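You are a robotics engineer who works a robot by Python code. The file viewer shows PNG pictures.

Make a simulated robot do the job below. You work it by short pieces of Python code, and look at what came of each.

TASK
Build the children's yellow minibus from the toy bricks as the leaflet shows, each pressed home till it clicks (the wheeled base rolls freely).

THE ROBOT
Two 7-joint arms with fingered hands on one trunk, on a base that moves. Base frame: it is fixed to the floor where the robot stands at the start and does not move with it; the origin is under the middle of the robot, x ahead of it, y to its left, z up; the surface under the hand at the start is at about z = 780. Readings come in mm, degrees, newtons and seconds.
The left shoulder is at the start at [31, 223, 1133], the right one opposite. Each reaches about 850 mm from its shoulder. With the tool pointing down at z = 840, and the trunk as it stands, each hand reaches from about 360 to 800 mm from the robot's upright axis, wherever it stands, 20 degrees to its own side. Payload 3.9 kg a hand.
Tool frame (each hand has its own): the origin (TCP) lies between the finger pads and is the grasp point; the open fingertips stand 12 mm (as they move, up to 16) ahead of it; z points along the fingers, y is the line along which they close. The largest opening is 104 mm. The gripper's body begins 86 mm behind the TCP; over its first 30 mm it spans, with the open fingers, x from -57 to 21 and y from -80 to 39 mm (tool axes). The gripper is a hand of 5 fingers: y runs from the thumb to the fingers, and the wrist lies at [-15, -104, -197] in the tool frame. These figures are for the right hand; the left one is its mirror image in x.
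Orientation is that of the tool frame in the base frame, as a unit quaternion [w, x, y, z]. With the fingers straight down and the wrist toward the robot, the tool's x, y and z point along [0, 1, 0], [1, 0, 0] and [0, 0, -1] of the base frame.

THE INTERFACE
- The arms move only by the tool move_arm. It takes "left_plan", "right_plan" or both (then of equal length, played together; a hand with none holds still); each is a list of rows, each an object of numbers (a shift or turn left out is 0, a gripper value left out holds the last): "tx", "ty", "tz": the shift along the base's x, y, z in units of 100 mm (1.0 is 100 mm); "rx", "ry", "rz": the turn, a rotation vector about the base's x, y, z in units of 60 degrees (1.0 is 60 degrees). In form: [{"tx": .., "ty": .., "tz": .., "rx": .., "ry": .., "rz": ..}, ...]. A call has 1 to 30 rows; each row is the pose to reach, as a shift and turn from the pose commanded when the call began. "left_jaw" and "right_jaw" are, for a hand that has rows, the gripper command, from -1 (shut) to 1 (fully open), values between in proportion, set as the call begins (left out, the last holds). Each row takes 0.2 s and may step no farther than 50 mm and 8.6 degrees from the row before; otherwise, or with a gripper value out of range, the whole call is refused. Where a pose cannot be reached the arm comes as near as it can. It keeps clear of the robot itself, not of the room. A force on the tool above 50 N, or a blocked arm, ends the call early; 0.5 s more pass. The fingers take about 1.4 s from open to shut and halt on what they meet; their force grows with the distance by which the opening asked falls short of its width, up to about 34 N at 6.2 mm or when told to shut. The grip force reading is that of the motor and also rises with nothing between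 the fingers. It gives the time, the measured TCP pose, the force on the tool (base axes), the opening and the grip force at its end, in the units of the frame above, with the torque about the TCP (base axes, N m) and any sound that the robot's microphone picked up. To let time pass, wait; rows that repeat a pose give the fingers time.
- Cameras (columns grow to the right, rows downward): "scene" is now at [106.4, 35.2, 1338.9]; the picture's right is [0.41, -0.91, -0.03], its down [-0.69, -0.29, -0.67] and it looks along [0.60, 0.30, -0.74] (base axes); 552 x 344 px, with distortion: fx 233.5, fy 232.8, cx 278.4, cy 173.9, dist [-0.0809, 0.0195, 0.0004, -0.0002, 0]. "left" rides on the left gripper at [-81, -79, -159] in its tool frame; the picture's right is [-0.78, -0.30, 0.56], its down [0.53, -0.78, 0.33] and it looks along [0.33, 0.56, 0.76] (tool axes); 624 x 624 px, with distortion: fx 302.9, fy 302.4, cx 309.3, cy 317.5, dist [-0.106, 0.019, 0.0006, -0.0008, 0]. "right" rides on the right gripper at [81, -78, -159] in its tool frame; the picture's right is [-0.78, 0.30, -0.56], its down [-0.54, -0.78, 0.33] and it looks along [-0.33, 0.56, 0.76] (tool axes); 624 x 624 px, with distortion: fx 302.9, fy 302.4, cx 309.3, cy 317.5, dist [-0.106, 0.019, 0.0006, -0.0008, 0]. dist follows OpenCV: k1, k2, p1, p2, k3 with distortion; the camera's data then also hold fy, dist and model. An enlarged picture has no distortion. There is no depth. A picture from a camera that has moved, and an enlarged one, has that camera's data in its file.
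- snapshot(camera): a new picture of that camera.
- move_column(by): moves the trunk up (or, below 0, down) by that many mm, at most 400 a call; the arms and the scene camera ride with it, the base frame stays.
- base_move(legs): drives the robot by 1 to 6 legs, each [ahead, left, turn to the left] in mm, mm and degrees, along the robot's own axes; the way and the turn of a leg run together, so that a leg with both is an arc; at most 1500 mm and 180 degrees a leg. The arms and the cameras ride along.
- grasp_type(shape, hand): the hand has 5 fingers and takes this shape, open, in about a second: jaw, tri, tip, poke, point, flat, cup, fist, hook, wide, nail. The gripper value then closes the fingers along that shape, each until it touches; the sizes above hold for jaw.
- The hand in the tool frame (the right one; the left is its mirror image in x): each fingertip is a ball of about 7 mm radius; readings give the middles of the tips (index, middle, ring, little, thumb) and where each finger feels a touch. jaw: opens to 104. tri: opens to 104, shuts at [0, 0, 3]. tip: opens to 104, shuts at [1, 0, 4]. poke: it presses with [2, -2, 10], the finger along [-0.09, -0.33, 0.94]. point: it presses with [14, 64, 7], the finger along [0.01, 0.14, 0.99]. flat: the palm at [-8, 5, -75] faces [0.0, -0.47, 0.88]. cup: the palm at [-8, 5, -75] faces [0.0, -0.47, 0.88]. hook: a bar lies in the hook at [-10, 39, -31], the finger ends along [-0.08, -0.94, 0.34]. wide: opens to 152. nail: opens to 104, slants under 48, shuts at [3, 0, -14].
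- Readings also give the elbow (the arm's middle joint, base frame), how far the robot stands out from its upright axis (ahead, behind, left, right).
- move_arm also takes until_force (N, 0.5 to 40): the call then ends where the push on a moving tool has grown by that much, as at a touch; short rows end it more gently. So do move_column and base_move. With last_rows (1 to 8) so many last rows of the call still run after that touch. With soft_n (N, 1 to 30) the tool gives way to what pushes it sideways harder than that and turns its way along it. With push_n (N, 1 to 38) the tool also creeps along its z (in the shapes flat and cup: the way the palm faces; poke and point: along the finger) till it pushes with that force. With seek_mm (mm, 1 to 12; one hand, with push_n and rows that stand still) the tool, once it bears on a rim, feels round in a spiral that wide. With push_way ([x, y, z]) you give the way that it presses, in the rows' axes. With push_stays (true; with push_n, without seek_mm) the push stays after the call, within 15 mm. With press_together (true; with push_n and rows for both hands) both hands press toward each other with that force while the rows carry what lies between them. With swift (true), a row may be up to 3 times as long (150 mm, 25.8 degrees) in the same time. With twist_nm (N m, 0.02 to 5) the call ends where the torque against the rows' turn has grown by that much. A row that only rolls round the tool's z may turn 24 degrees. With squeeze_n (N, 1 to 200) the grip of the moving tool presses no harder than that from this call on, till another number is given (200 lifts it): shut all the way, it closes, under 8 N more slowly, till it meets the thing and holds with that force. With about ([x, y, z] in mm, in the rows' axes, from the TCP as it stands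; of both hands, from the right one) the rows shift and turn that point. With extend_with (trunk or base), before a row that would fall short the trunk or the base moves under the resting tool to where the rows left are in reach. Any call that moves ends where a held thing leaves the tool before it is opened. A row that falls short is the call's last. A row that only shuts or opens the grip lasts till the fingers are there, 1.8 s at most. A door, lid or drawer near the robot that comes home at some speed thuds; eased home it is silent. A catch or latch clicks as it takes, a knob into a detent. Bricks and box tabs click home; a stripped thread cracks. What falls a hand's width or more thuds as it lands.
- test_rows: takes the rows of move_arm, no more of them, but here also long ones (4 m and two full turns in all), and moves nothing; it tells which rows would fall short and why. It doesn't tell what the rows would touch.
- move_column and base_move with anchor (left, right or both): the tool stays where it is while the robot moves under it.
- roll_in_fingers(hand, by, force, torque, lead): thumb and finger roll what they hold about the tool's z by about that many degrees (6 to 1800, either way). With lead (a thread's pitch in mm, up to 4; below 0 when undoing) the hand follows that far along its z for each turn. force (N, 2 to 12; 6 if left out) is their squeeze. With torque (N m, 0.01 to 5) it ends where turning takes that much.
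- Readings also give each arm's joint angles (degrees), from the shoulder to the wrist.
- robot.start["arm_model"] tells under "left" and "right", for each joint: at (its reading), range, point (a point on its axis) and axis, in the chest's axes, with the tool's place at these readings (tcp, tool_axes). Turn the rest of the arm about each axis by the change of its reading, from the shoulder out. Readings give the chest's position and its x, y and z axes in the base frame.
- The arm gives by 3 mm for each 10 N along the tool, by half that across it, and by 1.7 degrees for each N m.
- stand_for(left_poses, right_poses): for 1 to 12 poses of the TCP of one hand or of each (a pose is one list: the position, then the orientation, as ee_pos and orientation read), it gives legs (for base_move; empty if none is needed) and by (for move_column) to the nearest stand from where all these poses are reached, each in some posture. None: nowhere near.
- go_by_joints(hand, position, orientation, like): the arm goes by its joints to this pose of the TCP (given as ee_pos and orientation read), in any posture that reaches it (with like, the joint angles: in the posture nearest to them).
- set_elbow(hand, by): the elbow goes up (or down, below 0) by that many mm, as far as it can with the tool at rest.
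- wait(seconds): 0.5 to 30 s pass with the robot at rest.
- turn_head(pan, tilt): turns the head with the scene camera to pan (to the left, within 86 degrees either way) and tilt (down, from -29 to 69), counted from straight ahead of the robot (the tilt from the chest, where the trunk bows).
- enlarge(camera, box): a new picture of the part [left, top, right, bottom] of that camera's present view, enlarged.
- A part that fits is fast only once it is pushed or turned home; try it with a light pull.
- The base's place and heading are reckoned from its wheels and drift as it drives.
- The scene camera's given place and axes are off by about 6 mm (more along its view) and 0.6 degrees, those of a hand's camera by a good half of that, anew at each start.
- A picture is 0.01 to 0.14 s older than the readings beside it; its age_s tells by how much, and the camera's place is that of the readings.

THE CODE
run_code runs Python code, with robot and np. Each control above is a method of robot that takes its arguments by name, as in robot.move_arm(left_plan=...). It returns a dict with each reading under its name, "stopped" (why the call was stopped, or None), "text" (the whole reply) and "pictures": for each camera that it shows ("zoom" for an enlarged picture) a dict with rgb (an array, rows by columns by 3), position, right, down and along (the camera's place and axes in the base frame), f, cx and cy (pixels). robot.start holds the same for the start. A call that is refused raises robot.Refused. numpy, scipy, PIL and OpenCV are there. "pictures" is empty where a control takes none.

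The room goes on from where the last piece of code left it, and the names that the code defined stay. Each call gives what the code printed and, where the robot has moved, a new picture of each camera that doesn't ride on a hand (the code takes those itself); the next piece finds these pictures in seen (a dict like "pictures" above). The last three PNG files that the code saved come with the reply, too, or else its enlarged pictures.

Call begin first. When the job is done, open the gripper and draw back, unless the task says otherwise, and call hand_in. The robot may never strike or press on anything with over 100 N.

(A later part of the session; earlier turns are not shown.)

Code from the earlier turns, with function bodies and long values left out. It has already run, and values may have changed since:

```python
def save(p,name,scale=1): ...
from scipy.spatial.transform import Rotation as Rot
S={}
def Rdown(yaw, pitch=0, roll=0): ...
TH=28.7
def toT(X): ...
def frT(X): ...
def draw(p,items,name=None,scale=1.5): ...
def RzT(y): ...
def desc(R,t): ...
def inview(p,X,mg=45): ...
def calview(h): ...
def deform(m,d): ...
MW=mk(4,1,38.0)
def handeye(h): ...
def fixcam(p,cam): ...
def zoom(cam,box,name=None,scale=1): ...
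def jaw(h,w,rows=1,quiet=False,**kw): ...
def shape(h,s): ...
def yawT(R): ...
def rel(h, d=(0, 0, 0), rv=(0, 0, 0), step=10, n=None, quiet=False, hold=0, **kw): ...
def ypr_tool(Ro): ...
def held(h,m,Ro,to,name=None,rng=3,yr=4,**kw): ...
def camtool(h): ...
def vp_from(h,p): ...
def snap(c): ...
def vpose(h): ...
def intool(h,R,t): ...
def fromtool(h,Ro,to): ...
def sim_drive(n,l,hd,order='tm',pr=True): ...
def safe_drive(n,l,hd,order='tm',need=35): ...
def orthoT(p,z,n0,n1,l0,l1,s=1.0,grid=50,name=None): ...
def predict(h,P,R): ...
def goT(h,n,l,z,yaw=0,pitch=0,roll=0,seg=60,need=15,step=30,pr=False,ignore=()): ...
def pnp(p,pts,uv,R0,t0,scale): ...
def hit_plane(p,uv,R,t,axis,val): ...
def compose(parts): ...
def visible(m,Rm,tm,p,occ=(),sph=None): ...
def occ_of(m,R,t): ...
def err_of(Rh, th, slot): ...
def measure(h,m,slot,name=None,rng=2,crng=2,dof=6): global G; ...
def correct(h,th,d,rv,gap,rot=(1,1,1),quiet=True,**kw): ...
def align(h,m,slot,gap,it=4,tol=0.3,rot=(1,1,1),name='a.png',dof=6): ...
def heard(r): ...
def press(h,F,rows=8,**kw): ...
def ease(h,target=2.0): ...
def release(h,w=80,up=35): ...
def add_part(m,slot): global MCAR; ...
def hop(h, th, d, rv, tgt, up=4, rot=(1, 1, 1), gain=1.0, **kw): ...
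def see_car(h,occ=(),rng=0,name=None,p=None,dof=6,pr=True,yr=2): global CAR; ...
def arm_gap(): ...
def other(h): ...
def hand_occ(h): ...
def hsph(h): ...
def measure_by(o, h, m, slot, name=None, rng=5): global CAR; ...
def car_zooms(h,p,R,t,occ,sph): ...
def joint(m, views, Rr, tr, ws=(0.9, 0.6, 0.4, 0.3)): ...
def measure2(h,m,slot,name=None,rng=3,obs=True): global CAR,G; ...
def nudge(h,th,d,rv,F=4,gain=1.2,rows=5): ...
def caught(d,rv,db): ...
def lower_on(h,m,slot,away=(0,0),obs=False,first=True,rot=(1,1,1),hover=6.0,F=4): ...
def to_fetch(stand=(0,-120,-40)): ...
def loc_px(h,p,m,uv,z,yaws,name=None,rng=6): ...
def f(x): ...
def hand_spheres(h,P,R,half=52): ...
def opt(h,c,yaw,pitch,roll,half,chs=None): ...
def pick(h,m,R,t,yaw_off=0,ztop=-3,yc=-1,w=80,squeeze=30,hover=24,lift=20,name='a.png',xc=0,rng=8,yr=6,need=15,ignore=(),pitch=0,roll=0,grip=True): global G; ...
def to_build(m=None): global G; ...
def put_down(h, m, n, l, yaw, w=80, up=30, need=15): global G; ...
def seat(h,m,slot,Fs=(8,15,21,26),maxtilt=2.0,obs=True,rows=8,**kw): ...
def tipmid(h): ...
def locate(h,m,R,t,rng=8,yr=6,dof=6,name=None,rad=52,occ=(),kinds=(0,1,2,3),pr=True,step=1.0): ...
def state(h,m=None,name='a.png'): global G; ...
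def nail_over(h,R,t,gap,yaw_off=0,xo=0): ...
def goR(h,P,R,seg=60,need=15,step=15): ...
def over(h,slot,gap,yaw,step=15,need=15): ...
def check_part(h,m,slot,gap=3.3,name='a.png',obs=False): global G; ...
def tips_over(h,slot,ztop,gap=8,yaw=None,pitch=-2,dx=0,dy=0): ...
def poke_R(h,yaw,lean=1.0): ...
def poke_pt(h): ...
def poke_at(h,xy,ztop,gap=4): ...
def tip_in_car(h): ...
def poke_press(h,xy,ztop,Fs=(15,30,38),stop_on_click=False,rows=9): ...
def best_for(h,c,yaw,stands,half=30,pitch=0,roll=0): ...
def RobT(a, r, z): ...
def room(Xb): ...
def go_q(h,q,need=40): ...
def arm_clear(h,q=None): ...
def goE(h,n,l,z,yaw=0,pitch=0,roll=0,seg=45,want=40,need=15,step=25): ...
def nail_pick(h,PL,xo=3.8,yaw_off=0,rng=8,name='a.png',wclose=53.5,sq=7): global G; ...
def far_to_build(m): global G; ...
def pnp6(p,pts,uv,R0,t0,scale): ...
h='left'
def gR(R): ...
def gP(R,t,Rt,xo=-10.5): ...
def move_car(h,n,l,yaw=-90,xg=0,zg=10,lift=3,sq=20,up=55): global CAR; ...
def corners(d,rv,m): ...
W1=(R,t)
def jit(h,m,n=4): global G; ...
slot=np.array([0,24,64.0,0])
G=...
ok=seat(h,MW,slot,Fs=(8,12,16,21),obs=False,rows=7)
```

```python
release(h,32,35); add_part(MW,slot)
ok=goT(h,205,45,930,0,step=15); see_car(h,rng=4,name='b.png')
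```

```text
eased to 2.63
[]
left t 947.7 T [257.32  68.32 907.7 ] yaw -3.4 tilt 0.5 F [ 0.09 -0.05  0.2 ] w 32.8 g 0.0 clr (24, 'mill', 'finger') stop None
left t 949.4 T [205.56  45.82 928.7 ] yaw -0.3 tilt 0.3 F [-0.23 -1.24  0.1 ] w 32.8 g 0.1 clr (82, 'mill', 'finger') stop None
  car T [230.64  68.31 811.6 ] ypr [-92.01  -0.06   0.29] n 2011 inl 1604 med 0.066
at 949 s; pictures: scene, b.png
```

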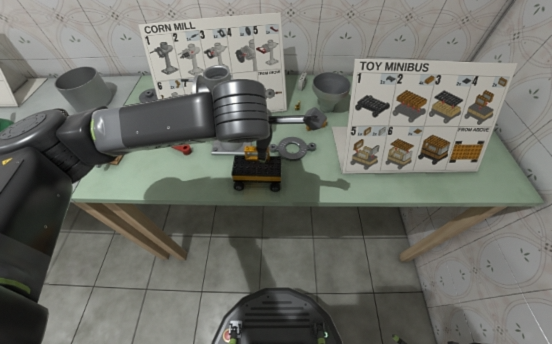

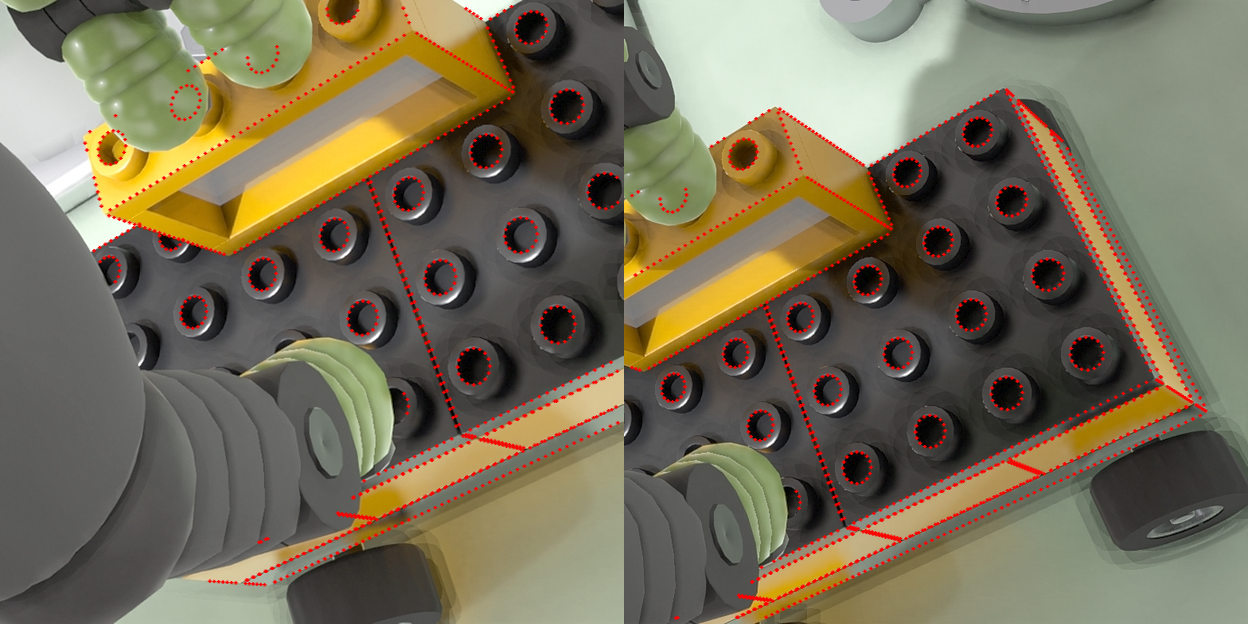

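```python
def handclear(h,c,yaw,pitch,roll,half):
    R=Rdown(yaw+TH,pitch,roll); P=frT(c)-R@[0,0,3.5]; C,r=hand_spheres(h,P,R,half); wr=P+R@np.array([-15 if h=='right' else 15,-104.4,-197.3]); C=np.r_[C,[wr]]; r=np.r_[r,60]
    return sorted((round(float((d-r).min())),k,int((d-r).argmin())) for k,d in room(C).items())[:2]
for yaw,half in ((-72,39),(18,17)):
    for pitch in (-10,0,10,20,30):
        print(yaw,pitch,[(roll,handclear(h,[431,-111,812],yaw,pitch,roll,half)[0]) for roll in (-30,-20,-10,0,10,20,30)])
```

```text
-72 -10 [(-30, (-27, 'funnel', 5)), (-20, (-18, 'funnel', 24)), (-10, (-18, 'funnel', 21)), (0, (-23, 'funnel', 24)), (10, (-17, 'funnel', 24)), (20, (-9, 'funnel', 24)), (30, (1, 'funnel', 24))]
-72 0 [(-30, (-24, 'funnel', 5)), (-20, (-17, 'funnel', 21)), (-10, (-21, 'funnel', 24)), (0, (-18, 'funnel', 24)), (10, (-11, 'funnel', 24)), (20, (-1, 'funnel', 24)), (30, (9, 'funnel', 24))]
-72 10 [(-30, (-19, 'funnel', 18)), (-20, (-16, 'funnel', 24)), (-10, (-16, 'funnel', 24)), (0, (-11, 'funnel', 24)), (10, (-2, 'funnel', 24)), (20, (7, 'funnel', 24)), (30, (17, 'funnel', 24))]
-72 20 [(-30, (-13, 'funnel', 18)), (-20, (-10, 'funnel', 24)), (-10, (-10, 'mill', 25)), (0, (-18, 'mill', 25)), (10, (-18, 'mill', 25)), (20, (-9, 'mill', 25)), (30, (6, 'mill', 25))]
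-72 30 [(-30, (-10, 'funnel', 17)), (-20, (-9, 'funnel', 17)), (-10, (-24, 'mill', 25)), (0, (-33, 'mill', 25)), (10, (-35, 'mill', 25)), (20, (-27, 'mill', 25)), (30, (-13, 'mill', 25))]
18 -10 [(-30, (16, 'funnel', 14)), (-20, (-4, 'leaf', 6)), (-10, (1, 'leaf', 6)), (0, (-22, 'leaf', 25)), (10, (-60, 'leaf', 25)), (20, (-51, 'leaf', 25)), (30, (-36, 'leaf', 25))]
18 0 [(-30, (3, 'leaf', 6)), (-20, (-27, 'leaf', 6)), (-10, (-18, 'leaf', 6)), (0, (-18, 'leaf', 25)), (10, (-38, 'leaf', 25)), (20, (-49, 'leaf', 25)), (30, (-62, 'leaf', 25))]
18 10 [(-30, (-6, 'leaf', 6)), (-20, (-22, 'leaf', 6)), (-10, (-33, 'leaf', 6)), (0, (-21, 'leaf', 6)), (10, (-39, 'leaf', 0)), (20, (-42, 'leaf', 0)), (30, (-42, 'leaf', 25))]
18 20 [(-30, (-5, 'leaf', 6)), (-20, (-13, 'leaf', 6)), (-10, (-23, 'leaf', 6)), (0, (-32, 'leaf', 6)), (10, (-28, 'leaf', 1)), (20, (-34, 'leaf', 0)), (30, (-43, 'leaf', 0))]
18 30 [(-30, (-1, 'leaf', 6)), (-20, (-9, 'leaf', 6)), (-10, (-18, 'leaf', 6)), (0, (-29, 'leaf', 6)), (10, (-35, 'leaf', 1)), (20, (-34, 'leaf', 1)), (30, (-32, 'leaf', 0))]
at 949 s; pictures: none, as the robot has not moved
```

```python
for pitch in (0,10,15):
    print(pitch,[(roll,handclear(h,[431,-111,811],-72,pitch,roll,39)) for roll in (35,45,55)])
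for pitch,roll in ((5,45),(10,45)):
    best_for(h,[431,-111,813],-72,[(-240,10,0,0.95),(-240,-100,0,0.95),(-200,-150,-10,0.95),(-200,-150,-10,0.5)],half=39,pitch=pitch,roll=roll)
print([j['range'] for j in robot.start['arm_model']['left']['joints']] if 'joints' in robot.start['arm_model']['left'] else robot.start['arm_model']['left'].keys())
```

```text
0 [(35, [(14, 'funnel', 24), (31, 'leaf', 1)]), (45, [(18, 'funnel', 16), (23, 'leaf', 1)]), (55, [(17, 'leaf', 1), (19, 'funnel', 16)])]
10 [(35, [(21, 'funnel', 16), (39, 'rib', 14)]), (45, [(23, 'funnel', 16), (36, 'rib', 14)]), (55, [(25, 'funnel', 16), (33, 'rib', 14)])]
15 [(35, [(23, 'funnel', 16), (29, 'mill', 25)]), (45, [(26, 'funnel', 16), (37, 'rib', 14)]), (55, [(28, 'funnel', 16), (34, 'rib', 14)])]
  -72 (-240, 10, 0, 0.95) [(105, 18, 'funn-fing'), (90, 18, 'funn-fing'), (75, 18, 'funn-fing'), (60, 18, 'funn-fing'), (40, 18, 'funn-fing')] (array([  84.,   -4., -112.,   52.,   33.,  -23.,   17.]), 584)
  -72 (-240, -100, 0, 0.95) [(105, 18, 'funn-fing'), (90, 18, 'funn-fing'), (75, 18, 'funn-fing'), (60, 18, 'funn-fing'), (40, 18, 'funn-fing')] (array([  85.,   14., -111.,   69.,   25.,  -21.,   20.]), 542)
  -72 (-200, -150, -10, 0.95) [(105, 18, 'funn-fing'), (90, 18, 'funn-fing'), (75, 18, 'funn-fing'), (60, 18, 'funn-fing'), (40, 18, 'funn-fing')] (array([  85.,   40., -111.,   94.,    9.,  -31.,   32.]), 457)
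  -72 (-200, -150, -10, 0.5) [(105, 18, 'funn-fing'), (90, 18, 'funn-fing'), (75, 18, 'funn-fing'), (60, 18, 'funn-fing'), (40, 18, 'funn-fing')] (array([  75.,   35., -111.,   85.,   -3.,  -27.,   40.]), 493)
  -72 (-240, 10, 0, 0.95) [(105, 20, 'funn-fing'), (90, 20, 'funn-fing'), (75, 20, 'funn-fing'), (60, 20, 'funn-fing'), (40, 20, 'funn-fing')] (array([  83.,   -2., -112.,   53.,   25.,  -17.,   23.]), 581)
  -72 (-240, -100, 0, 0.95) [(105, 20, 'funn-fing'), (90, 20, 'funn-fing'), (75, 20, 'funn-fing'), (60, 20, 'funn-fing'), (40, 20, 'funn-fing')] (array([  84.,   16., -111.,   69.,   17.,  -15.,   26.]), 543)
  -72 (-200, -150, -10, 0.95) [(105, 20, 'funn-fing'), (90, 20, 'funn-fing'), (75, 20, 'funn-fing'), (60, 20, 'funn-fing'), (40, 20, 'funn-fing')] (array([  84.,   42., -111.,   94.,    1.,  -24.,   38.]), 460)
  -72 (-200, -150, -10, 0.5) [(105, 20, 'funn-fing'), (90, 20, 'funn-fing'), (75, 20, 'funn-fing'), (60, 20, 'funn-fing'), (40, 20, 'funn-fing')] (array([  74.,   37., -110.,   84.,  -14.,  -21.,   49.]), 496)
dict_keys(['at', 'range', 'point', 'axis', 'slides', 'tcp', 'tool_axes'])
at 949 s; pictures: none, as the robot has not moved
```

```python
jaw(h,79,quiet=True)
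ok=goT(h,260,-30,930,-40,3,20,step=20,pr=True) and goT(h,370,-85,870,-72,5,45,step=20,pr=True)
print(toT(S['left_elbow']),S['left_joint angles'])
p=snap(h); save(p,'b.png',1.5)
R,t,i,z=locate(h,MW,*W1,rng=8,yr=4,name='a.png'); W1=(R,t)
```

```text
[234.13   9.31 930.5 ] elb [  99.52  333.37 1092.1 ] [(81, 'mill', 'finger'), (131, 'leaf', 'finger')]
    [259.02 -30.2  930.6 ] elb [ 104.9   308.42 1105.2 ] [(74, 'leaf', 'finger'), (112, 'mill', 'finger')]
left t 953.0 T [259.02 -30.2  930.6 ] yaw -41.0 tilt 20.1 F [0.38 0.48 0.7 ] w 80.4 g 0.0 clr (74, 'leaf', 'finger') stop None
    [296.27 -48.99 911.  ] elb [ 110.27  295.33 1101.3 ] [(41, 'leaf', 'finger'), (101, 'rib', 'finger')]
    [333.46 -66.85 890.2 ] elb [ 112.43  288.44 1093.5 ] [(23, 'leaf', 'finger'), (78, 'rib', 'finger')]
    [369.83 -85.39 868.  ] elb [ 110.92  273.2  1082.7 ] [(21, 'leaf', 'finger'), (57, 'rib', 'finger')]
left t 956.4 T [369.83 -85.39 868.  ] yaw -75.8 tilt 45.3 F [ 0.3  -0.28 -0.6 ] w 80.4 g 0.1 clr (21, 'leaf', 'finger') stop None
[ 110.92  273.2  1082.7 ] [83.8, 9.0, -100.2, 80.2, 25.6, -39.9, 15.9]
  loc T [ 431.17 -113.44  818.43] ypr [-71.45   0.11   0.04] s 2.66 n 258 inl 258 med 0.038
at 956 s; pictures: scene, b.png, a.png
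```

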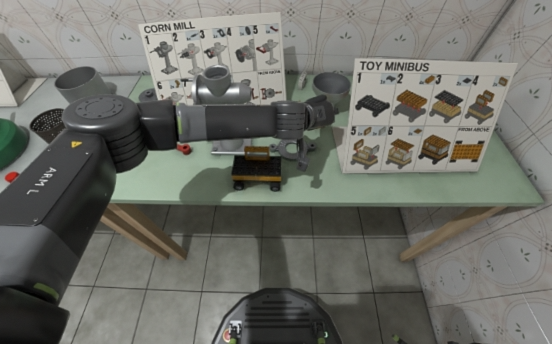

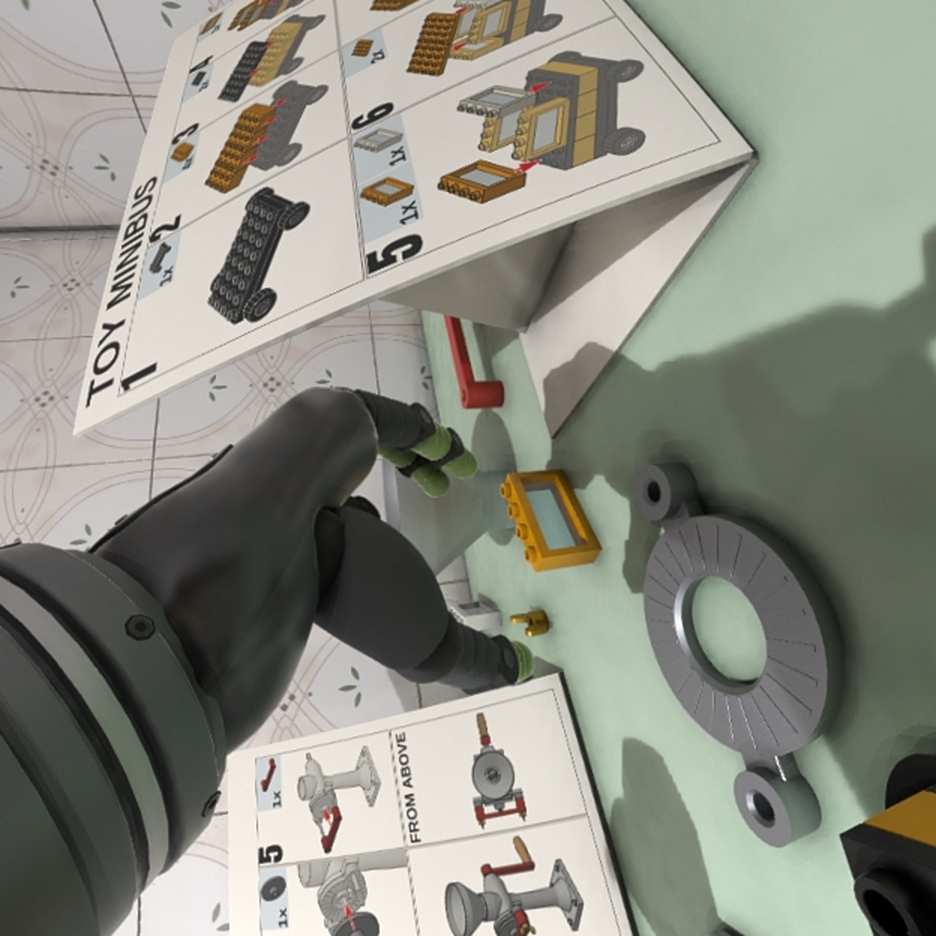

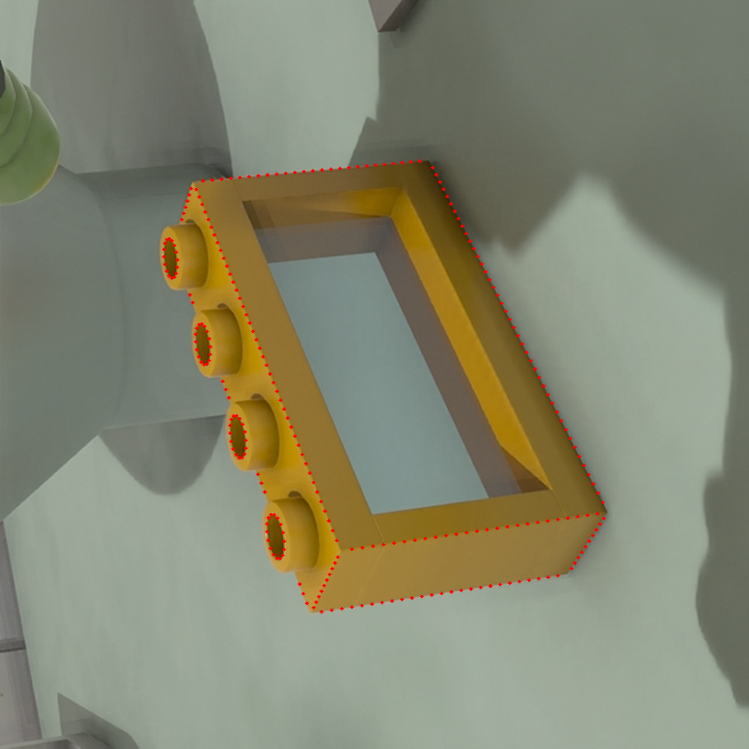

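```python
def approach(h,m,PL,yaw_off,pitch,roll,depth,backs=(45,22,0),xc=0,yc=-2,need=10,name='a.png'):
    global G
    R,t=PL
    for b in backs:
        Rt=Rdown(yawT(R)+yaw_off+TH,pitch,roll); P=t-[0,0,depth]-Rt@[xc,yc,3.5+b]
        Pn,Rn=vpose(h); d=toT(P-Pn); rv=toT(Rot.from_matrix(Rt@Rn.T).as_rotvec(degrees=True))
        c,e,q=predict(h,P,Rt)
        if c[0][0]<need: print('HALT',c[:2]); return None
        r=rel(h,d,rv,step=8,quiet=True,until_force=3)
        if r['stopped']: return None
        R,t,i,z=locate(h,m,R,t,rng=3,yr=2,name=name)
        if i['inl']<0.6*i['n'] or i['inl']<80: print('BAD FIT'); return None
        G=intool(h,R,t); print('   grip point in tool',G[1]+G[0]@[0,0,-depth],c[0],arm_clear(h))
    return R,t
PL=approach(h,MW,W1,0,5,45,11.5)
save(snap(h),'b.png',1.5)
```

```text
HALT [(8, 'leaf', 'hand'), (19, 'rib', 'finger')]
at 956 s; pictures: b.png
```

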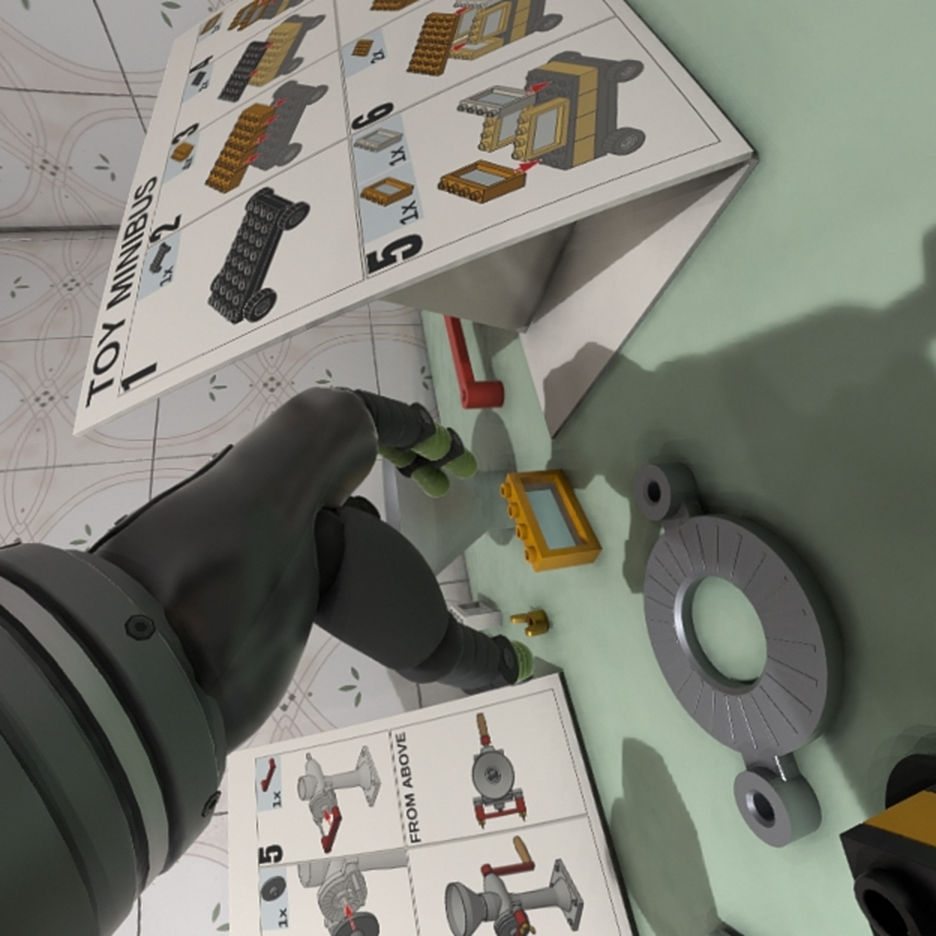

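```python
def approach(h,m,PL,yaw_off,pitch,roll,depth,offs=((0,0,34),(0,0,17),(0,0,0)),xc=0,yc=-2,need=10,name='a.png'):
    global G
    R,t=PL
    for o in offs:
        Rt=Rdown(yawT(R)+yaw_off+TH,pitch,roll); P=t-[0,0,depth]-Rt@[xc,yc,3.5]+frT(o)
        Pn,Rn=vpose(h); d=toT(P-Pn); rv=toT(Rot.from_matrix(Rt@Rn.T).as_rotvec(degrees=True))
        c,e,q=predict(h,P,Rt)
        if c[0][0]<need: print('HALT',c[:2]); return None
        r=rel(h,d,rv,step=8,quiet=True,until_force=3)
        if r['stopped']: return None
        R,t,i,z=locate(h,m,R,t,rng=3,yr=2,name=name)
        if i['inl']<0.6*i['n'] or i['inl']<80: print('BAD FIT'); return None
        G=intool(h,R,t); print('   grip point in tool',G[1]+G[0]@[0,0,-depth],c[0],arm_clear(h))
    return R,t
PL=approach(h,MW,W1,0,5,45,11.5,offs=((-10,5,38),(-5,0,20),(0,0,0)))
save(snap(h),'b.png',1.5)
```

```text
loc T [ 431.83 -114.04  818.52] ypr [-71.69   0.06  -0.13] s 2.67 n 256 inl 231 med 0.057
   grip point in tool [-21.54   2.86  37.85] (18, 'funnel', 'finger') (91, 'mill', 'fore')
  loc T [ 431.4  -113.38  818.28] ypr [-71.6    0.05   0.08] s 2.61 n 249 inl 242 med 0.058
   grip point in tool [-10.9   -1.63  21.4 ] (17, 'funnel', 'finger') (89, 'mill', 'fore')
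  loc T [ 429.48 -113.55  818.76] ypr [-71.55   0.    -0.04] s 2.28 n 222 inl 196 med 0.057
   grip point in tool [-0.95 -1.85  2.14] (20, 'funnel', 'finger') (85, 'mill', 'fore')
at 963 s; pictures: scene, a.png, b.png
```

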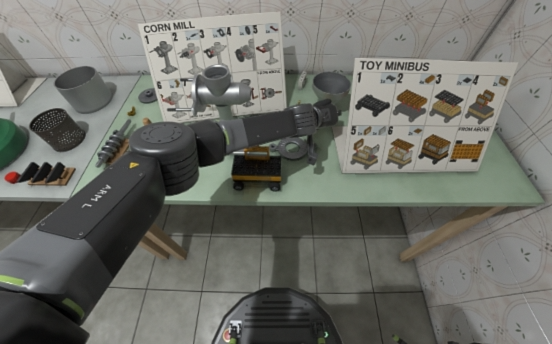

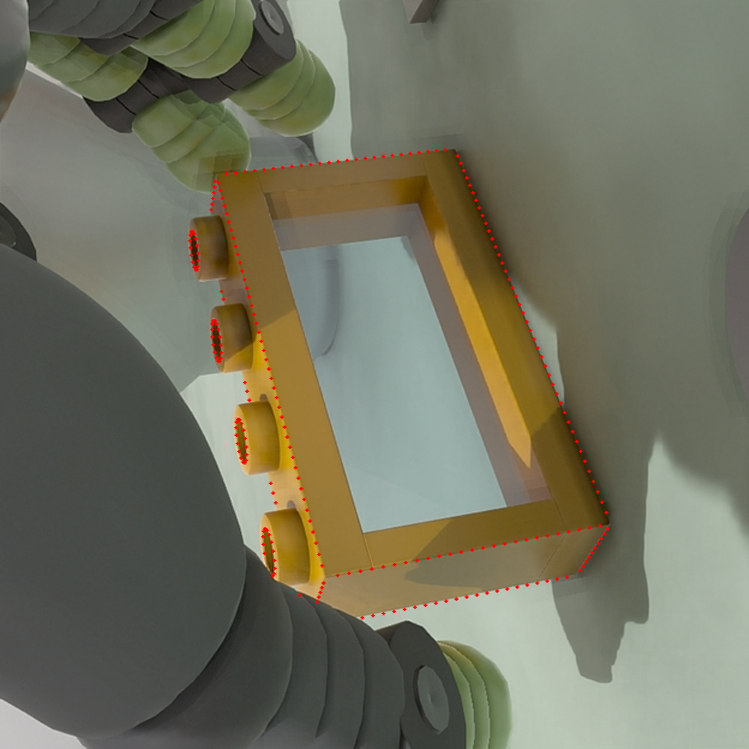

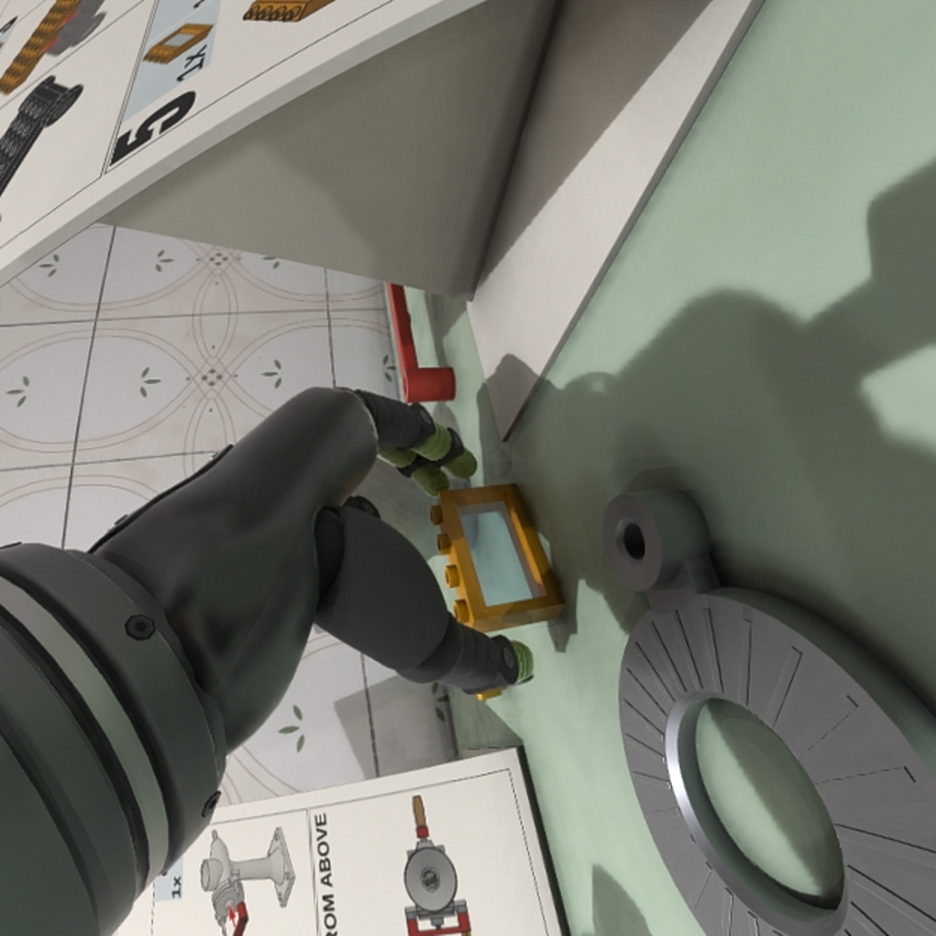

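```python
PL=approach(h,MW,PL,0,5,45,11.5,offs=((0,0,0),))
jaw(h,0,squeeze_n=10,rows=2,quiet=True); state(h,MW)
rel(h,(-2,0,8),step=3,quiet=True,hold=1); state(h,MW)
```

```text
loc T [ 429.84 -114.38  818.02] ypr [-71.48  -0.05  -0.21] s 2.23 n 216 inl 198 med 0.053
   grip point in tool [ 0.42 -2.62  3.28] (21, 'funnel', 'finger') (86, 'mill', 'fore')
  w 61.9 g 10.5 Fz -0.19 tips [-9.3, 36.3, 4.1] [0.2, -40.6, 3.5] touch ([-9.9, 30.4, 3.7], [0.2, -33.5, 4.4]) None
  held: t [ 8.26 -2.56 -5.4 ] ypr [ -0.27   3.89 -44.96] n 182 inl 169 med 0.047
   top z 818.3
  w 58.6 g 9.9 Fz -1.4 tips [-8.9, 35.8, 4.2] [0.0, -39.0, 2.8] touch ([-9.7, 29.7, 4.2], [-0.4, -34.0, 3.0]) None
  held: t [ 8.34 -2.06 -5.36] ypr [ -0.61   3.74 -45.65] n 197 inl 192 med 0.036
   top z 827.1
at 966 s; pictures: scene, a.png
```

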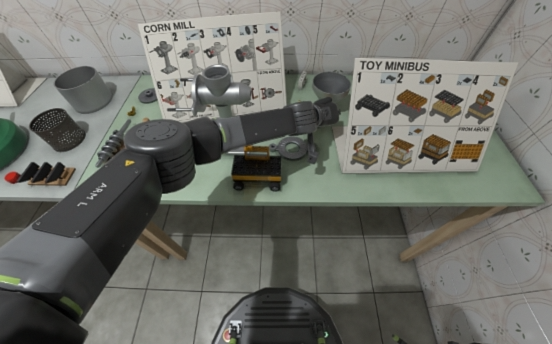

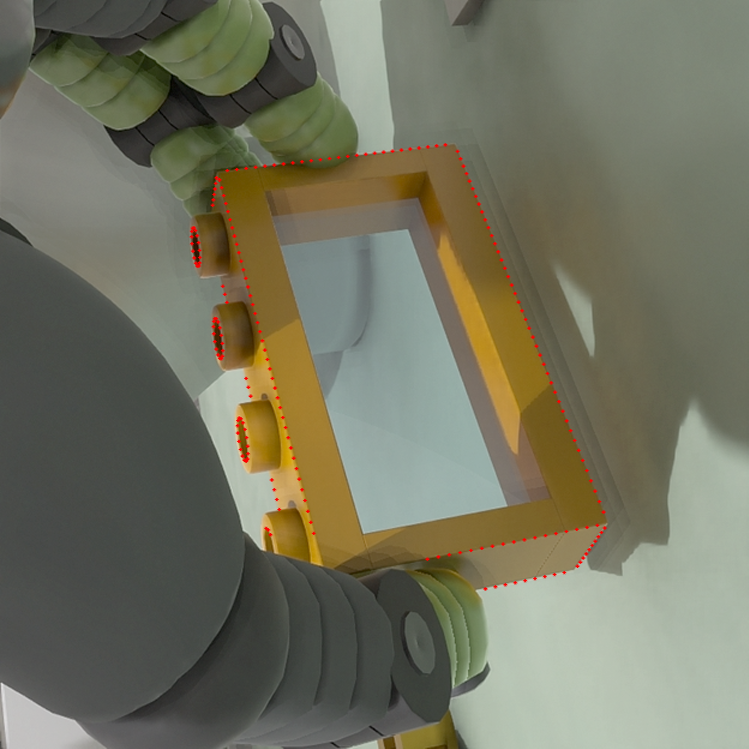

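```python
def set_on(h,m,n,l,yaw,zb=780.,w=79,up=36,need=10,gap=12,opn=True):
    # sets the held part level with its underside at zb; the part's yaw is the one of yaw+90k nearest to the present
    global G
    Rw,tw=fromtool(h,*G); y0=yawT(Rw); yw=yaw+90*np.round((y0-yaw)/90); Rn=RzT(yw)@G[0].T
    P=frT([n,l,zb+m['H']+gap])-Rn@G[1]
    if not goR(h,P,Rn,step=12,need=need): return None
    G=held(h,m,*G); Pn,Rc_=vpose(h); Rn=RzT(yw)@G[0].T; P=frT([n,l,zb+m['H']+4])-Rn@G[1]
    rel(h,toT(P-Pn),toT(Rot.from_matrix(Rn@Rc_.T).as_rotvec(degrees=True)),step=4,quiet=True,until_force=3)
    rel(h,(0,0,-9),step=1,until_force=2,quiet=True)
    G=held(h,m,*G); Rw,tw=fromtool(h,*G); print('  set',desc(Rw,tw))
    if opn:
        jaw(h,w,quiet=True); print(heard(S)); rel(h,(0,0,up),step=8,quiet=True)
    return RzT(yawT(Rw)),tw
g0=G[1].copy()
rel(h,(-12,5,28),step=7,quiet=True); state(h,MW)
ok=goT(h,370,-85,860,-72,5,45,step=15) and goT(h,290,-70,855,-72,5,45,step=15); state(h,MW)
assert ok and np.abs(G[1]-g0).max()<2.5
W1=set_on(h,MW,218,-80,-80)
R,t,i,z=locate(h,MW,*W1,rng=3,name='a.png'); W1=(R,t)
```

```text
w 58.6 g 9.8 Fz -0.6 tips [-8.9, 35.8, 4.2] [0.0, -39.0, 2.8] touch ([-8.5, 30.0, 4.0], [-0.1, -34.1, 2.7]) None
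  held: t [ 8.36 -2.01 -5.26] ypr [ -0.66   3.51 -45.84] n 197 inl 191 med 0.05
   top z 854.8
left t 968.3 T [369.06 -84.51 860.9 ] yaw -75.7 tilt 45.0 F [0.9  0.19 0.1 ] w 58.2 g 10.0 clr (26, 'leaf', 'hand') stop None
   >> left_touch: [[-9.1, 29.7, 4.1], [8.2, 30.1, 2.0], -, -, [-1.4, -33.8, 3.1]]
left t 970.3 T [289.73 -68.22 855.8 ] yaw -75.7 tilt 45.1 F [-0.48  0.38 -0.1 ] w 58.2 g 10.0 clr (25, 'leaf', 'finger') stop None
   >> left_touch: [[-8.5, 29.6, 4.2], [8.2, 29.3, 2.5], -, -, [-0.8, -33.7, 3.1]]
  w 58.2 g 10.0 Fz -0.1 tips [-8.9, 35.8, 4.2] [-0.7, -38.7, 2.9] touch ([-8.5, 29.6, 4.2], [-0.8, -33.7, 3.1]) None
  held: t [ 8.  -2.1 -5.2] ypr [ -0.02   3.6  -45.95] n 198 inl 193 med 0.053
   top z 865.7
left t 973.8 T [215.72 -82.42 821.5 ] yaw -83.0 tilt 46.1 F [-0.75  0.3   0.1 ] w 58.3 g 9.7 clr (44, 'leaf', 'finger') stop None
   >> left_touch: [[-8.7, 30.3, 4.4], [8.6, 29.7, 3.2], -, -, [0.2, -34.2, 3.3]]
  held: t [ 8.55 -2.02 -5.41] ypr [ -0.28   3.58 -43.87] n 189 inl 183 med 0.033
left t 976.8 T [216.25 -81.46 809.2 ] yaw -82.4 tilt 44.3 F [-0.12 -0.85  1.7 ] w 58.2 g 10.0 clr (40, 'leaf', 'finger') stop stopped in row 8 (left hand): the force on the tool changed by as much as was asked; the commanded pose now lies on the row's line, as far along as the tool got
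   >> left_touch: [[-7.0, 29.8, 3.6], [9.5, 29.7, 2.9], -, -, [0.6, -33.5, 3.6]]
  held: t [ 8.3  -2.36 -5.77] ypr [  0.3    3.78 -44.  ] n 191 inl 185 med 0.045
  set T [219.43 -78.99 818.79] ypr [-79.59  -0.15   0.16]
[]
  loc T [217.95 -80.08 817.72] ypr [-79.89  -0.02   0.01] s 2.86 n 251 inl 235 med 0.046
at 980 s; pictures: scene, a.png
```

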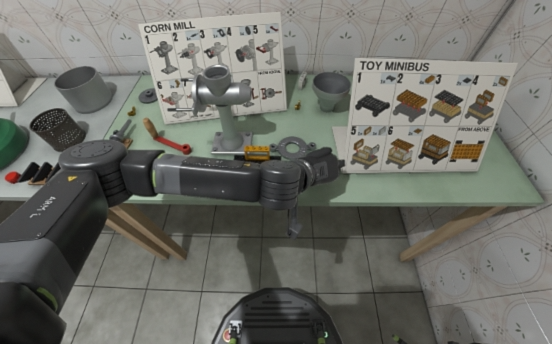

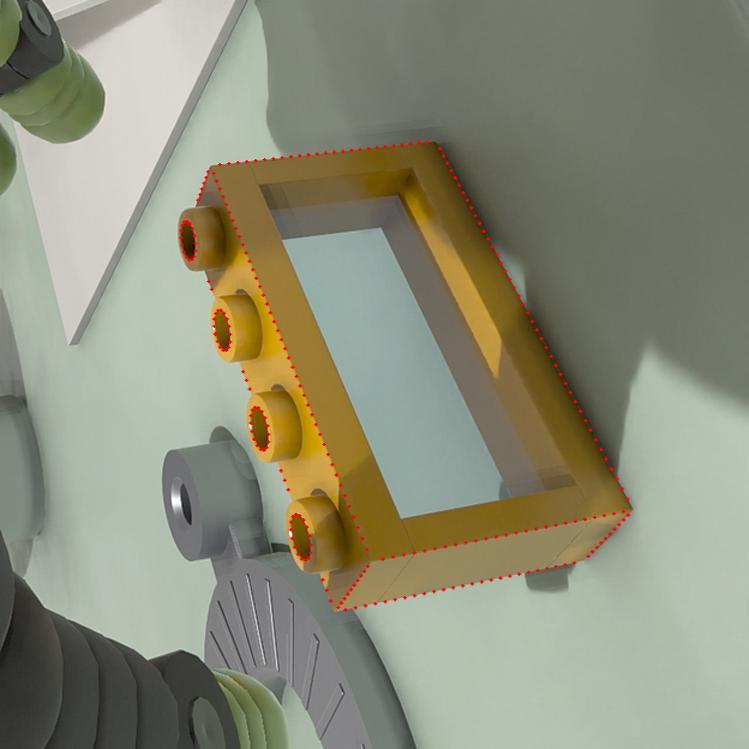

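```python
ok=goT(h,215,-70,880,-60,0,25,step=15) and goT(h,212,-76,875,10,step=15)
jaw(h,34,quiet=True)
PL=approach(h,MW,W1,90,0,0,3.0,offs=((0,0,24),(0,0,0)),yc=-1.5)
jaw(h,0,squeeze_n=7,rows=2,quiet=True); state(h,MW)
rel(h,(0,0,6),step=3,quiet=True,hold=1)
jaw(h,0,squeeze_n=18,rows=3,quiet=True); state(h,MW)
jaw(h,0,squeeze_n=200,rows=3,quiet=True); state(h,MW)
```

```text
left t 981.7 T [215.66 -69.62 879.5 ] yaw -59.9 tilt 25.1 F [ 0.56 -0.65 -0.3 ] w 79.7 g 0.0 clr (55, 'leaf', 'finger') stop None
left t 985.5 T [211.37 -76.62 875.8 ] yaw 10.0 tilt 0.3 F [ 0.89 -0.26  0.7 ] w 79.7 g 0.1 clr (76, 'leaf', 'finger') stop None
  loc T [218.31 -79.06 816.67] ypr [-79.94   0.03  -0.  ] s 2.59 n 220 inl 218 med 0.034
   grip point in tool [ 1.28 -1.76 26.39] (67, 'leaf', 'finger') (141, 'mill', 'elbow')
  loc T [217.98 -78.82 818.09] ypr [-79.87   0.15  -0.03] s 2.78 n 208 inl 206 med 0.038
   grip point in tool [ 0.69 -0.86  3.98] (66, 'leaf', 'finger') (145, 'mill', 'elbow')
  w 13.4 g 6.7 Fz -0.03 tips [-7.3, 12.8, 2.9] [0.2, -14.9, 3.0] touch ([-7.9, 7.1, 3.3], [0.6, -7.7, 3.1]) None
  held: t [ 0.52 -1.3   0.94] ypr [-89.21  -0.09   0.49] n 189 inl 184 med 0.034
   top z 818.4
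  w 11.5 g 18.1 Fz -0.11 tips [-8.1, 11.7, 4.2] [-0.9, -13.6, 2.2] touch ([-8.6, 6.9, 2.5], [-1.3, -8.1, 3.1]) None
  held: t [ 0.29 -1.24  0.89] ypr [-87.67   0.41  -1.58] n 185 inl 182 med 0.034
   top z 821.4
  w 8.9 g 34.0 Fz -0.02 tips [-5.3, 12.9, 4.4] [-2.1, -12.3, 1.9] touch ([-6.3, 9.3, 4.2], [-1.6, -8.0, 1.2]) None
  held: t [0.83 1.41 1.6 ] ypr [-82.24   0.07  -2.45] n 79 inl 52 med 0.085
   top z 821.1
at 995 s; pictures: scene, a.png
```

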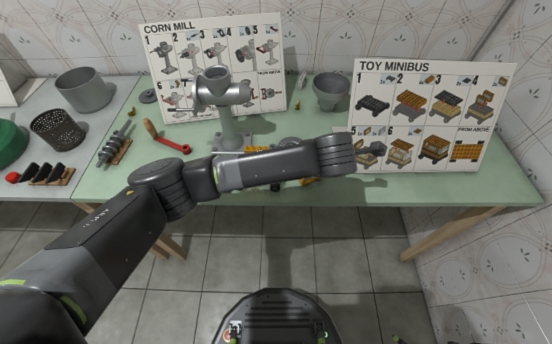

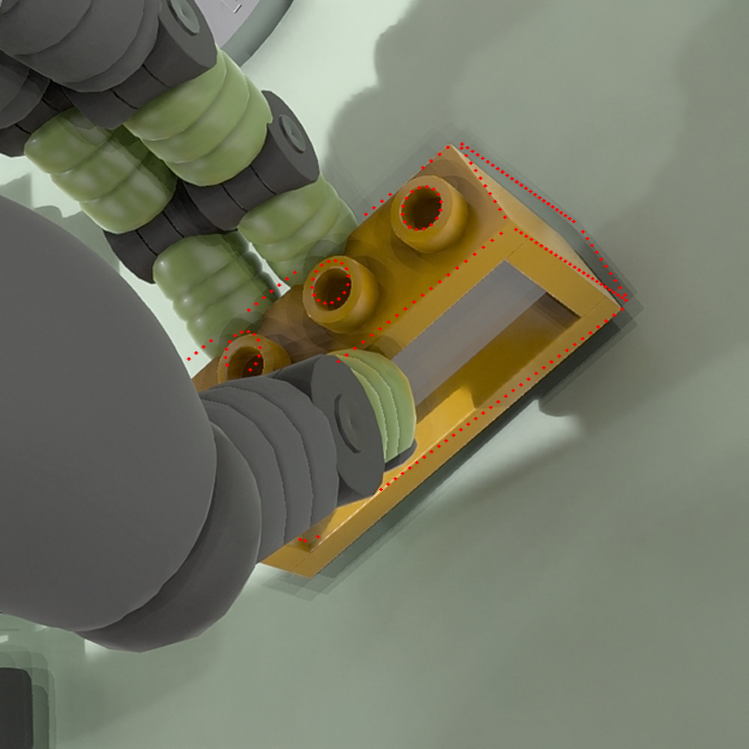

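```python
G=held(h,MW,*G,rng=3,yr=12,name='b.png'); G=held(h,MW,*G,rng=2,yr=2,name='b.png')
jaw(h,0,squeeze_n=10,rows=3,quiet=True); G=held(h,MW,*G,rng=3,yr=12); G=held(h,MW,*G,rng=2,yr=2,name='a.png'); print(desc(*fromtool(h,*G)))
```

```text
held: t [ 1.   -0.44  1.24] ypr [-76.58   3.36  -3.37] n 192 inl 185 med 0.023
  held: t [ 0.99 -0.47  1.22] ypr [-76.58   3.35  -3.35] n 192 inl 185 med 0.023
  held: t [ 0.95 -1.82  1.26] ypr [-93.15   1.38  -2.06] n 188 inl 182 med 0.037
  held: t [ 0.97 -1.8   1.27] ypr [-93.15   1.37  -2.07] n 187 inl 180 med 0.038
T [217.81 -77.66 821.49] ypr [-82.77   1.3   -2.34]
at 996 s; pictures: scene, b.png, a.png
```

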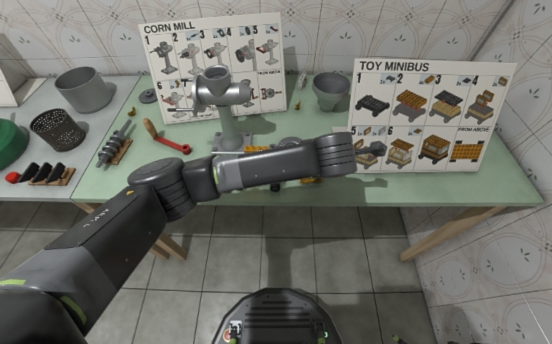

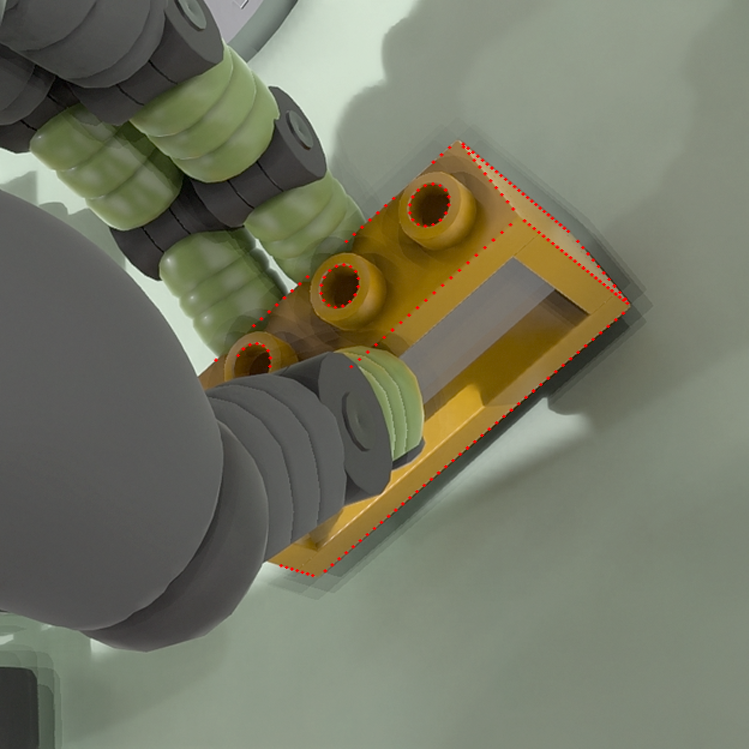

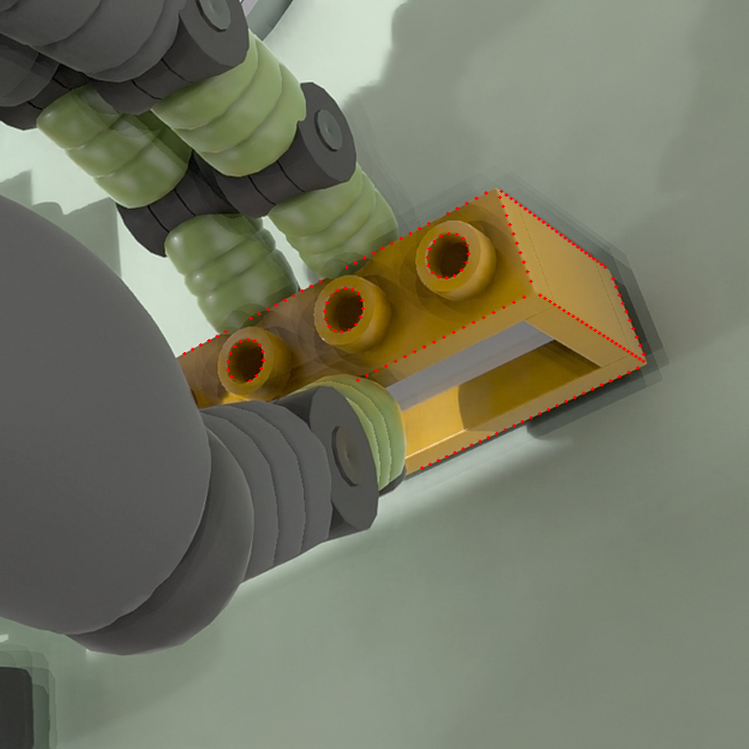

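```python
rel(h,(0,0,-7),step=1,until_force=2,quiet=True); G=held(h,MW,*G); print(desc(*fromtool(h,*G)))
jaw(h,30,quiet=True); G=held(h,MW,*G,yr=8); W1=fromtool(h,*G); W1=(RzT(yawT(W1[0])),W1[1])
PL=approach(h,MW,W1,90,0,0,4.0,offs=((0,0,0),),yc=-1.5)
jaw(h,0,squeeze_n=7,rows=2,quiet=True); state(h,MW)
rel(h,(0,0,6),step=3,quiet=True,hold=1)
jaw(h,0,squeeze_n=18,rows=3,quiet=True); state(h,MW)
```

```text
left t 998.5 T [219.62 -79.88 819.8 ] yaw 10.5 tilt 0.3 F [0.15 0.49 2.4 ] w 10.4 g 10.2 clr (67, 'leaf', 'finger') stop stopped in row 7 (left hand): the force on the tool changed by as much as was asked; the commanded pose now lies on the row's line, as far along as the tool got
   >> left_touch: [[-8.6, 6.5, 4.3], [8.3, 7.4, 4.2], -, -, [0.3, -8.2, 2.5]]
  held: t [ 0.4  -1.82  1.01] ypr [-91.05   0.12  -2.48] n 184 inl 167 med 0.04
T [216.75 -79.15 818.26] ypr [-80.65   0.22  -2.77]
  held: t [ 0.41 -3.81  0.99] ypr [-91.08   0.11   0.34] n 203 inl 201 med 0.033
  loc T [215.72 -80.01 818.38] ypr [-80.71   0.08   0.07] s 2.80 n 202 inl 199 med 0.036
   grip point in tool [-0.23 -1.4   3.62] (65, 'leaf', 'finger') (146, 'mill', 'elbow')
  w 8.0 g 7.3 Fz 0.18 tips [-8.6, 12.4, 3.9] [0.2, -13.7, 3.6] touch ([-9.0, 7.0, 4.2], [0.3, -9.5, 3.8]) None
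  held: t [-0.22 -1.52 -0.67] ypr [-89.69  -0.2   -0.42] n 187 inl 180 med 0.032
   top z 818.6
  w 8.5 g 17.9 Fz 0.01 tips [-8.9, 10.5, 4.2] [1.2, -12.9, 3.5] touch ([-9.3, 6.9, 3.6], [-0.3, -9.2, 2.4]) None
  held: t [-0.   -1.28 -1.16] ypr [-91.27   0.15  -1.67] n 187 inl 184 med 0.032
   top z 824.1
at 1004 s; pictures: scene, a.png
```

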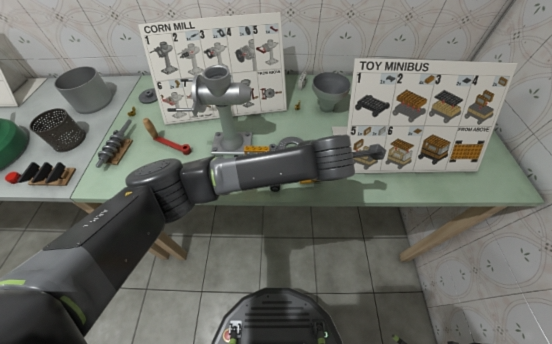

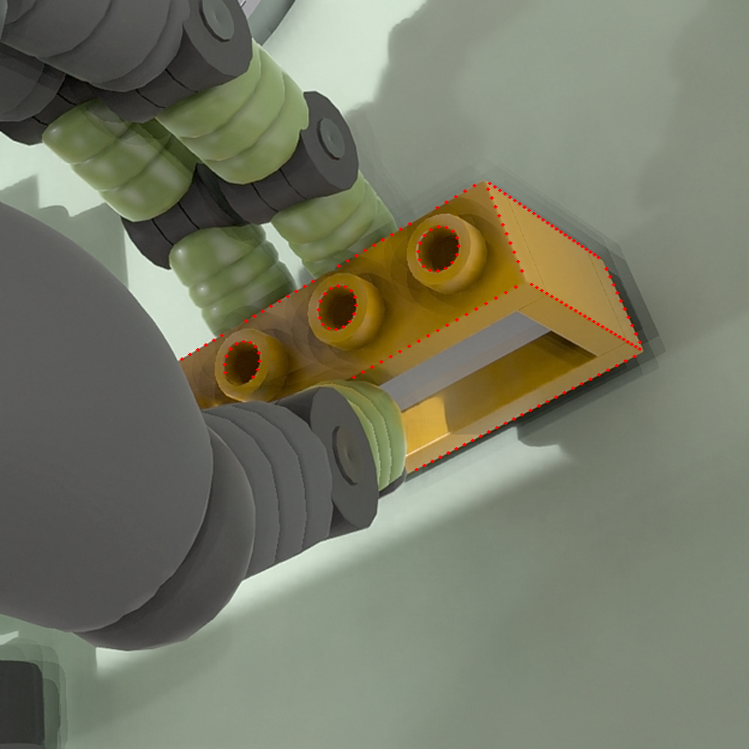

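```python
jaw(h,0,squeeze_n=22,rows=3,quiet=True)
rel(h,(-8,0,80),step=12,quiet=True); state(h,MW)
ok=goT(h,205,30,902,-2,step=15); state(h,MW)
see_car(h,occ=[occ_of(MW,*fromtool(h,*G))],rng=4,name='b.png')
slot=np.array([0,-24,64.0,0])
ok=ok and over(h,slot,18,-2,step=12)
if ok: print(lower_on(h,MW,slot))
```

```text
w 7.1 g 21.6 Fz -0.3 tips [-9.6, 10.0, 3.7] [-1.4, -13.0, 3.3] touch ([-10.3, 7.0, 3.3], [-0.8, -9.5, 3.3]) None
  held: t [-1.16 -1.26 -1.09] ypr [-90.74   0.41  -1.85] n 191 inl 181 med 0.034
   top z 903.8
left t 1009.2 T [205.46  28.77 903.4 ] yaw -1.9 tilt 0.2 F [ 0.97 -0.3  -1.3 ] w 7.1 g 21.7 clr (85, 'mill', 'finger') stop None
   >> left_touch: [[-9.5, 6.8, 4.0], [6.7, 7.4, 4.4], -, -, [-1.0, -9.3, 3.4]]
  w 7.1 g 21.7 Fz -1.3 tips [-9.6, 10.0, 3.7] [-1.4, -13.0, 3.3] touch ([-9.5, 6.8, 4.0], [-1.0, -9.3, 3.4]) None
  held: t [-1.3  -1.34 -1.32] ypr [-90.56   0.42  -2.01] n 191 inl 183 med 0.032
   top z 904.8
  car T [231.65  68.1  811.1 ] ypr [-91.97   0.09   0.06] n 1298 inl 1051 med 0.073
left t 1010.5 T [209.97  70.53 893.1 ] yaw -1.5 tilt 1.9 F [-0.38 -0.48  0.1 ] w 7.1 g 21.9 clr (71, 'mill', 'finger') stop None
   >> left_touch: [[-9.3, 7.1, 4.1], [7.0, 6.7, 4.1], -, -, [-1.7, -9.3, 2.7]]
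  err bottom xy [-1.3   1.45] gap 18.00 rot [-0.42 -0.07 -0.17] | [[[161, 172], [1345, 1498]]] | car T [231.08  69.18 811.51] ypr [-91.97   0.03   0.19] | G [-1.28 -1.29 -1.25]
  err bottom xy [-0.51 -0.12] gap 10.92 rot [ 0.21  0.04 -0.1 ] | [[[162, 170], [1263, 1422]]] | car T [230.66  67.29 811.36] ypr [-92.12   0.07   0.11] | G [-1.3  -1.32 -1.3 ]
  err bottom xy [ 0.79 -0.41] gap 5.77 rot [ 0.24  0.05 -0.1 ] | [[[161, 170], [1209, 1336]]] | car T [230.61  69.27 812.87] ypr [-92.08   0.04   0.15] | G [-1.31 -1.32 -1.29]
  err bottom xy [0.09 0.44] gap 5.81 rot [-0.25  0.09  0.45] | [[[166, 173], [1196, 1350]]] | car T [230.78  69.24 811.11] ypr [-92.1    0.09   0.07] | G [-1.32 -1.35 -1.33]
left t 1015.7 T [208.31  70.42 878.3 ] yaw -1.1 tilt 1.9 F [-1.75 -0.07  0.3 ] w 7.1 g 21.9 clr (73, 'mill', 'finger') stop stopped in row 5 (left hand): the force on the tool changed by as much as was asked; the commanded pose now lies on the row's line, as far along as the tool got
   >> left_touch: [[-9.7, 7.6, 3.8], [7.2, 6.6, 4.4], -, -, [-1.2, -8.6, 3.6]]
  err bottom xy [ 0.38 -0.82] gap 5.05 rot [-0.55  1.16  0.63] | [[[132, 164], [1195, 1308]]] | car T [231.75  69.65 811.51] ypr [-92.1    0.04   0.08] | G [-2.22 -2.06 -3.05]
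  nudge F [-0.44  0.24  5.9 ] None []
  err bottom xy [ 0.19 -0.2 ] gap 3.38 rot [-1.3   0.15 -0.01] | [[[154, 166], [1181, 1303]]] | car T [231.86  68.03 811.1 ] ypr [-92.22   0.04   0.07] | G [-1.44 -1.26 -1.84]
True
at 1017 s; pictures: scene, b.png, a.png
```

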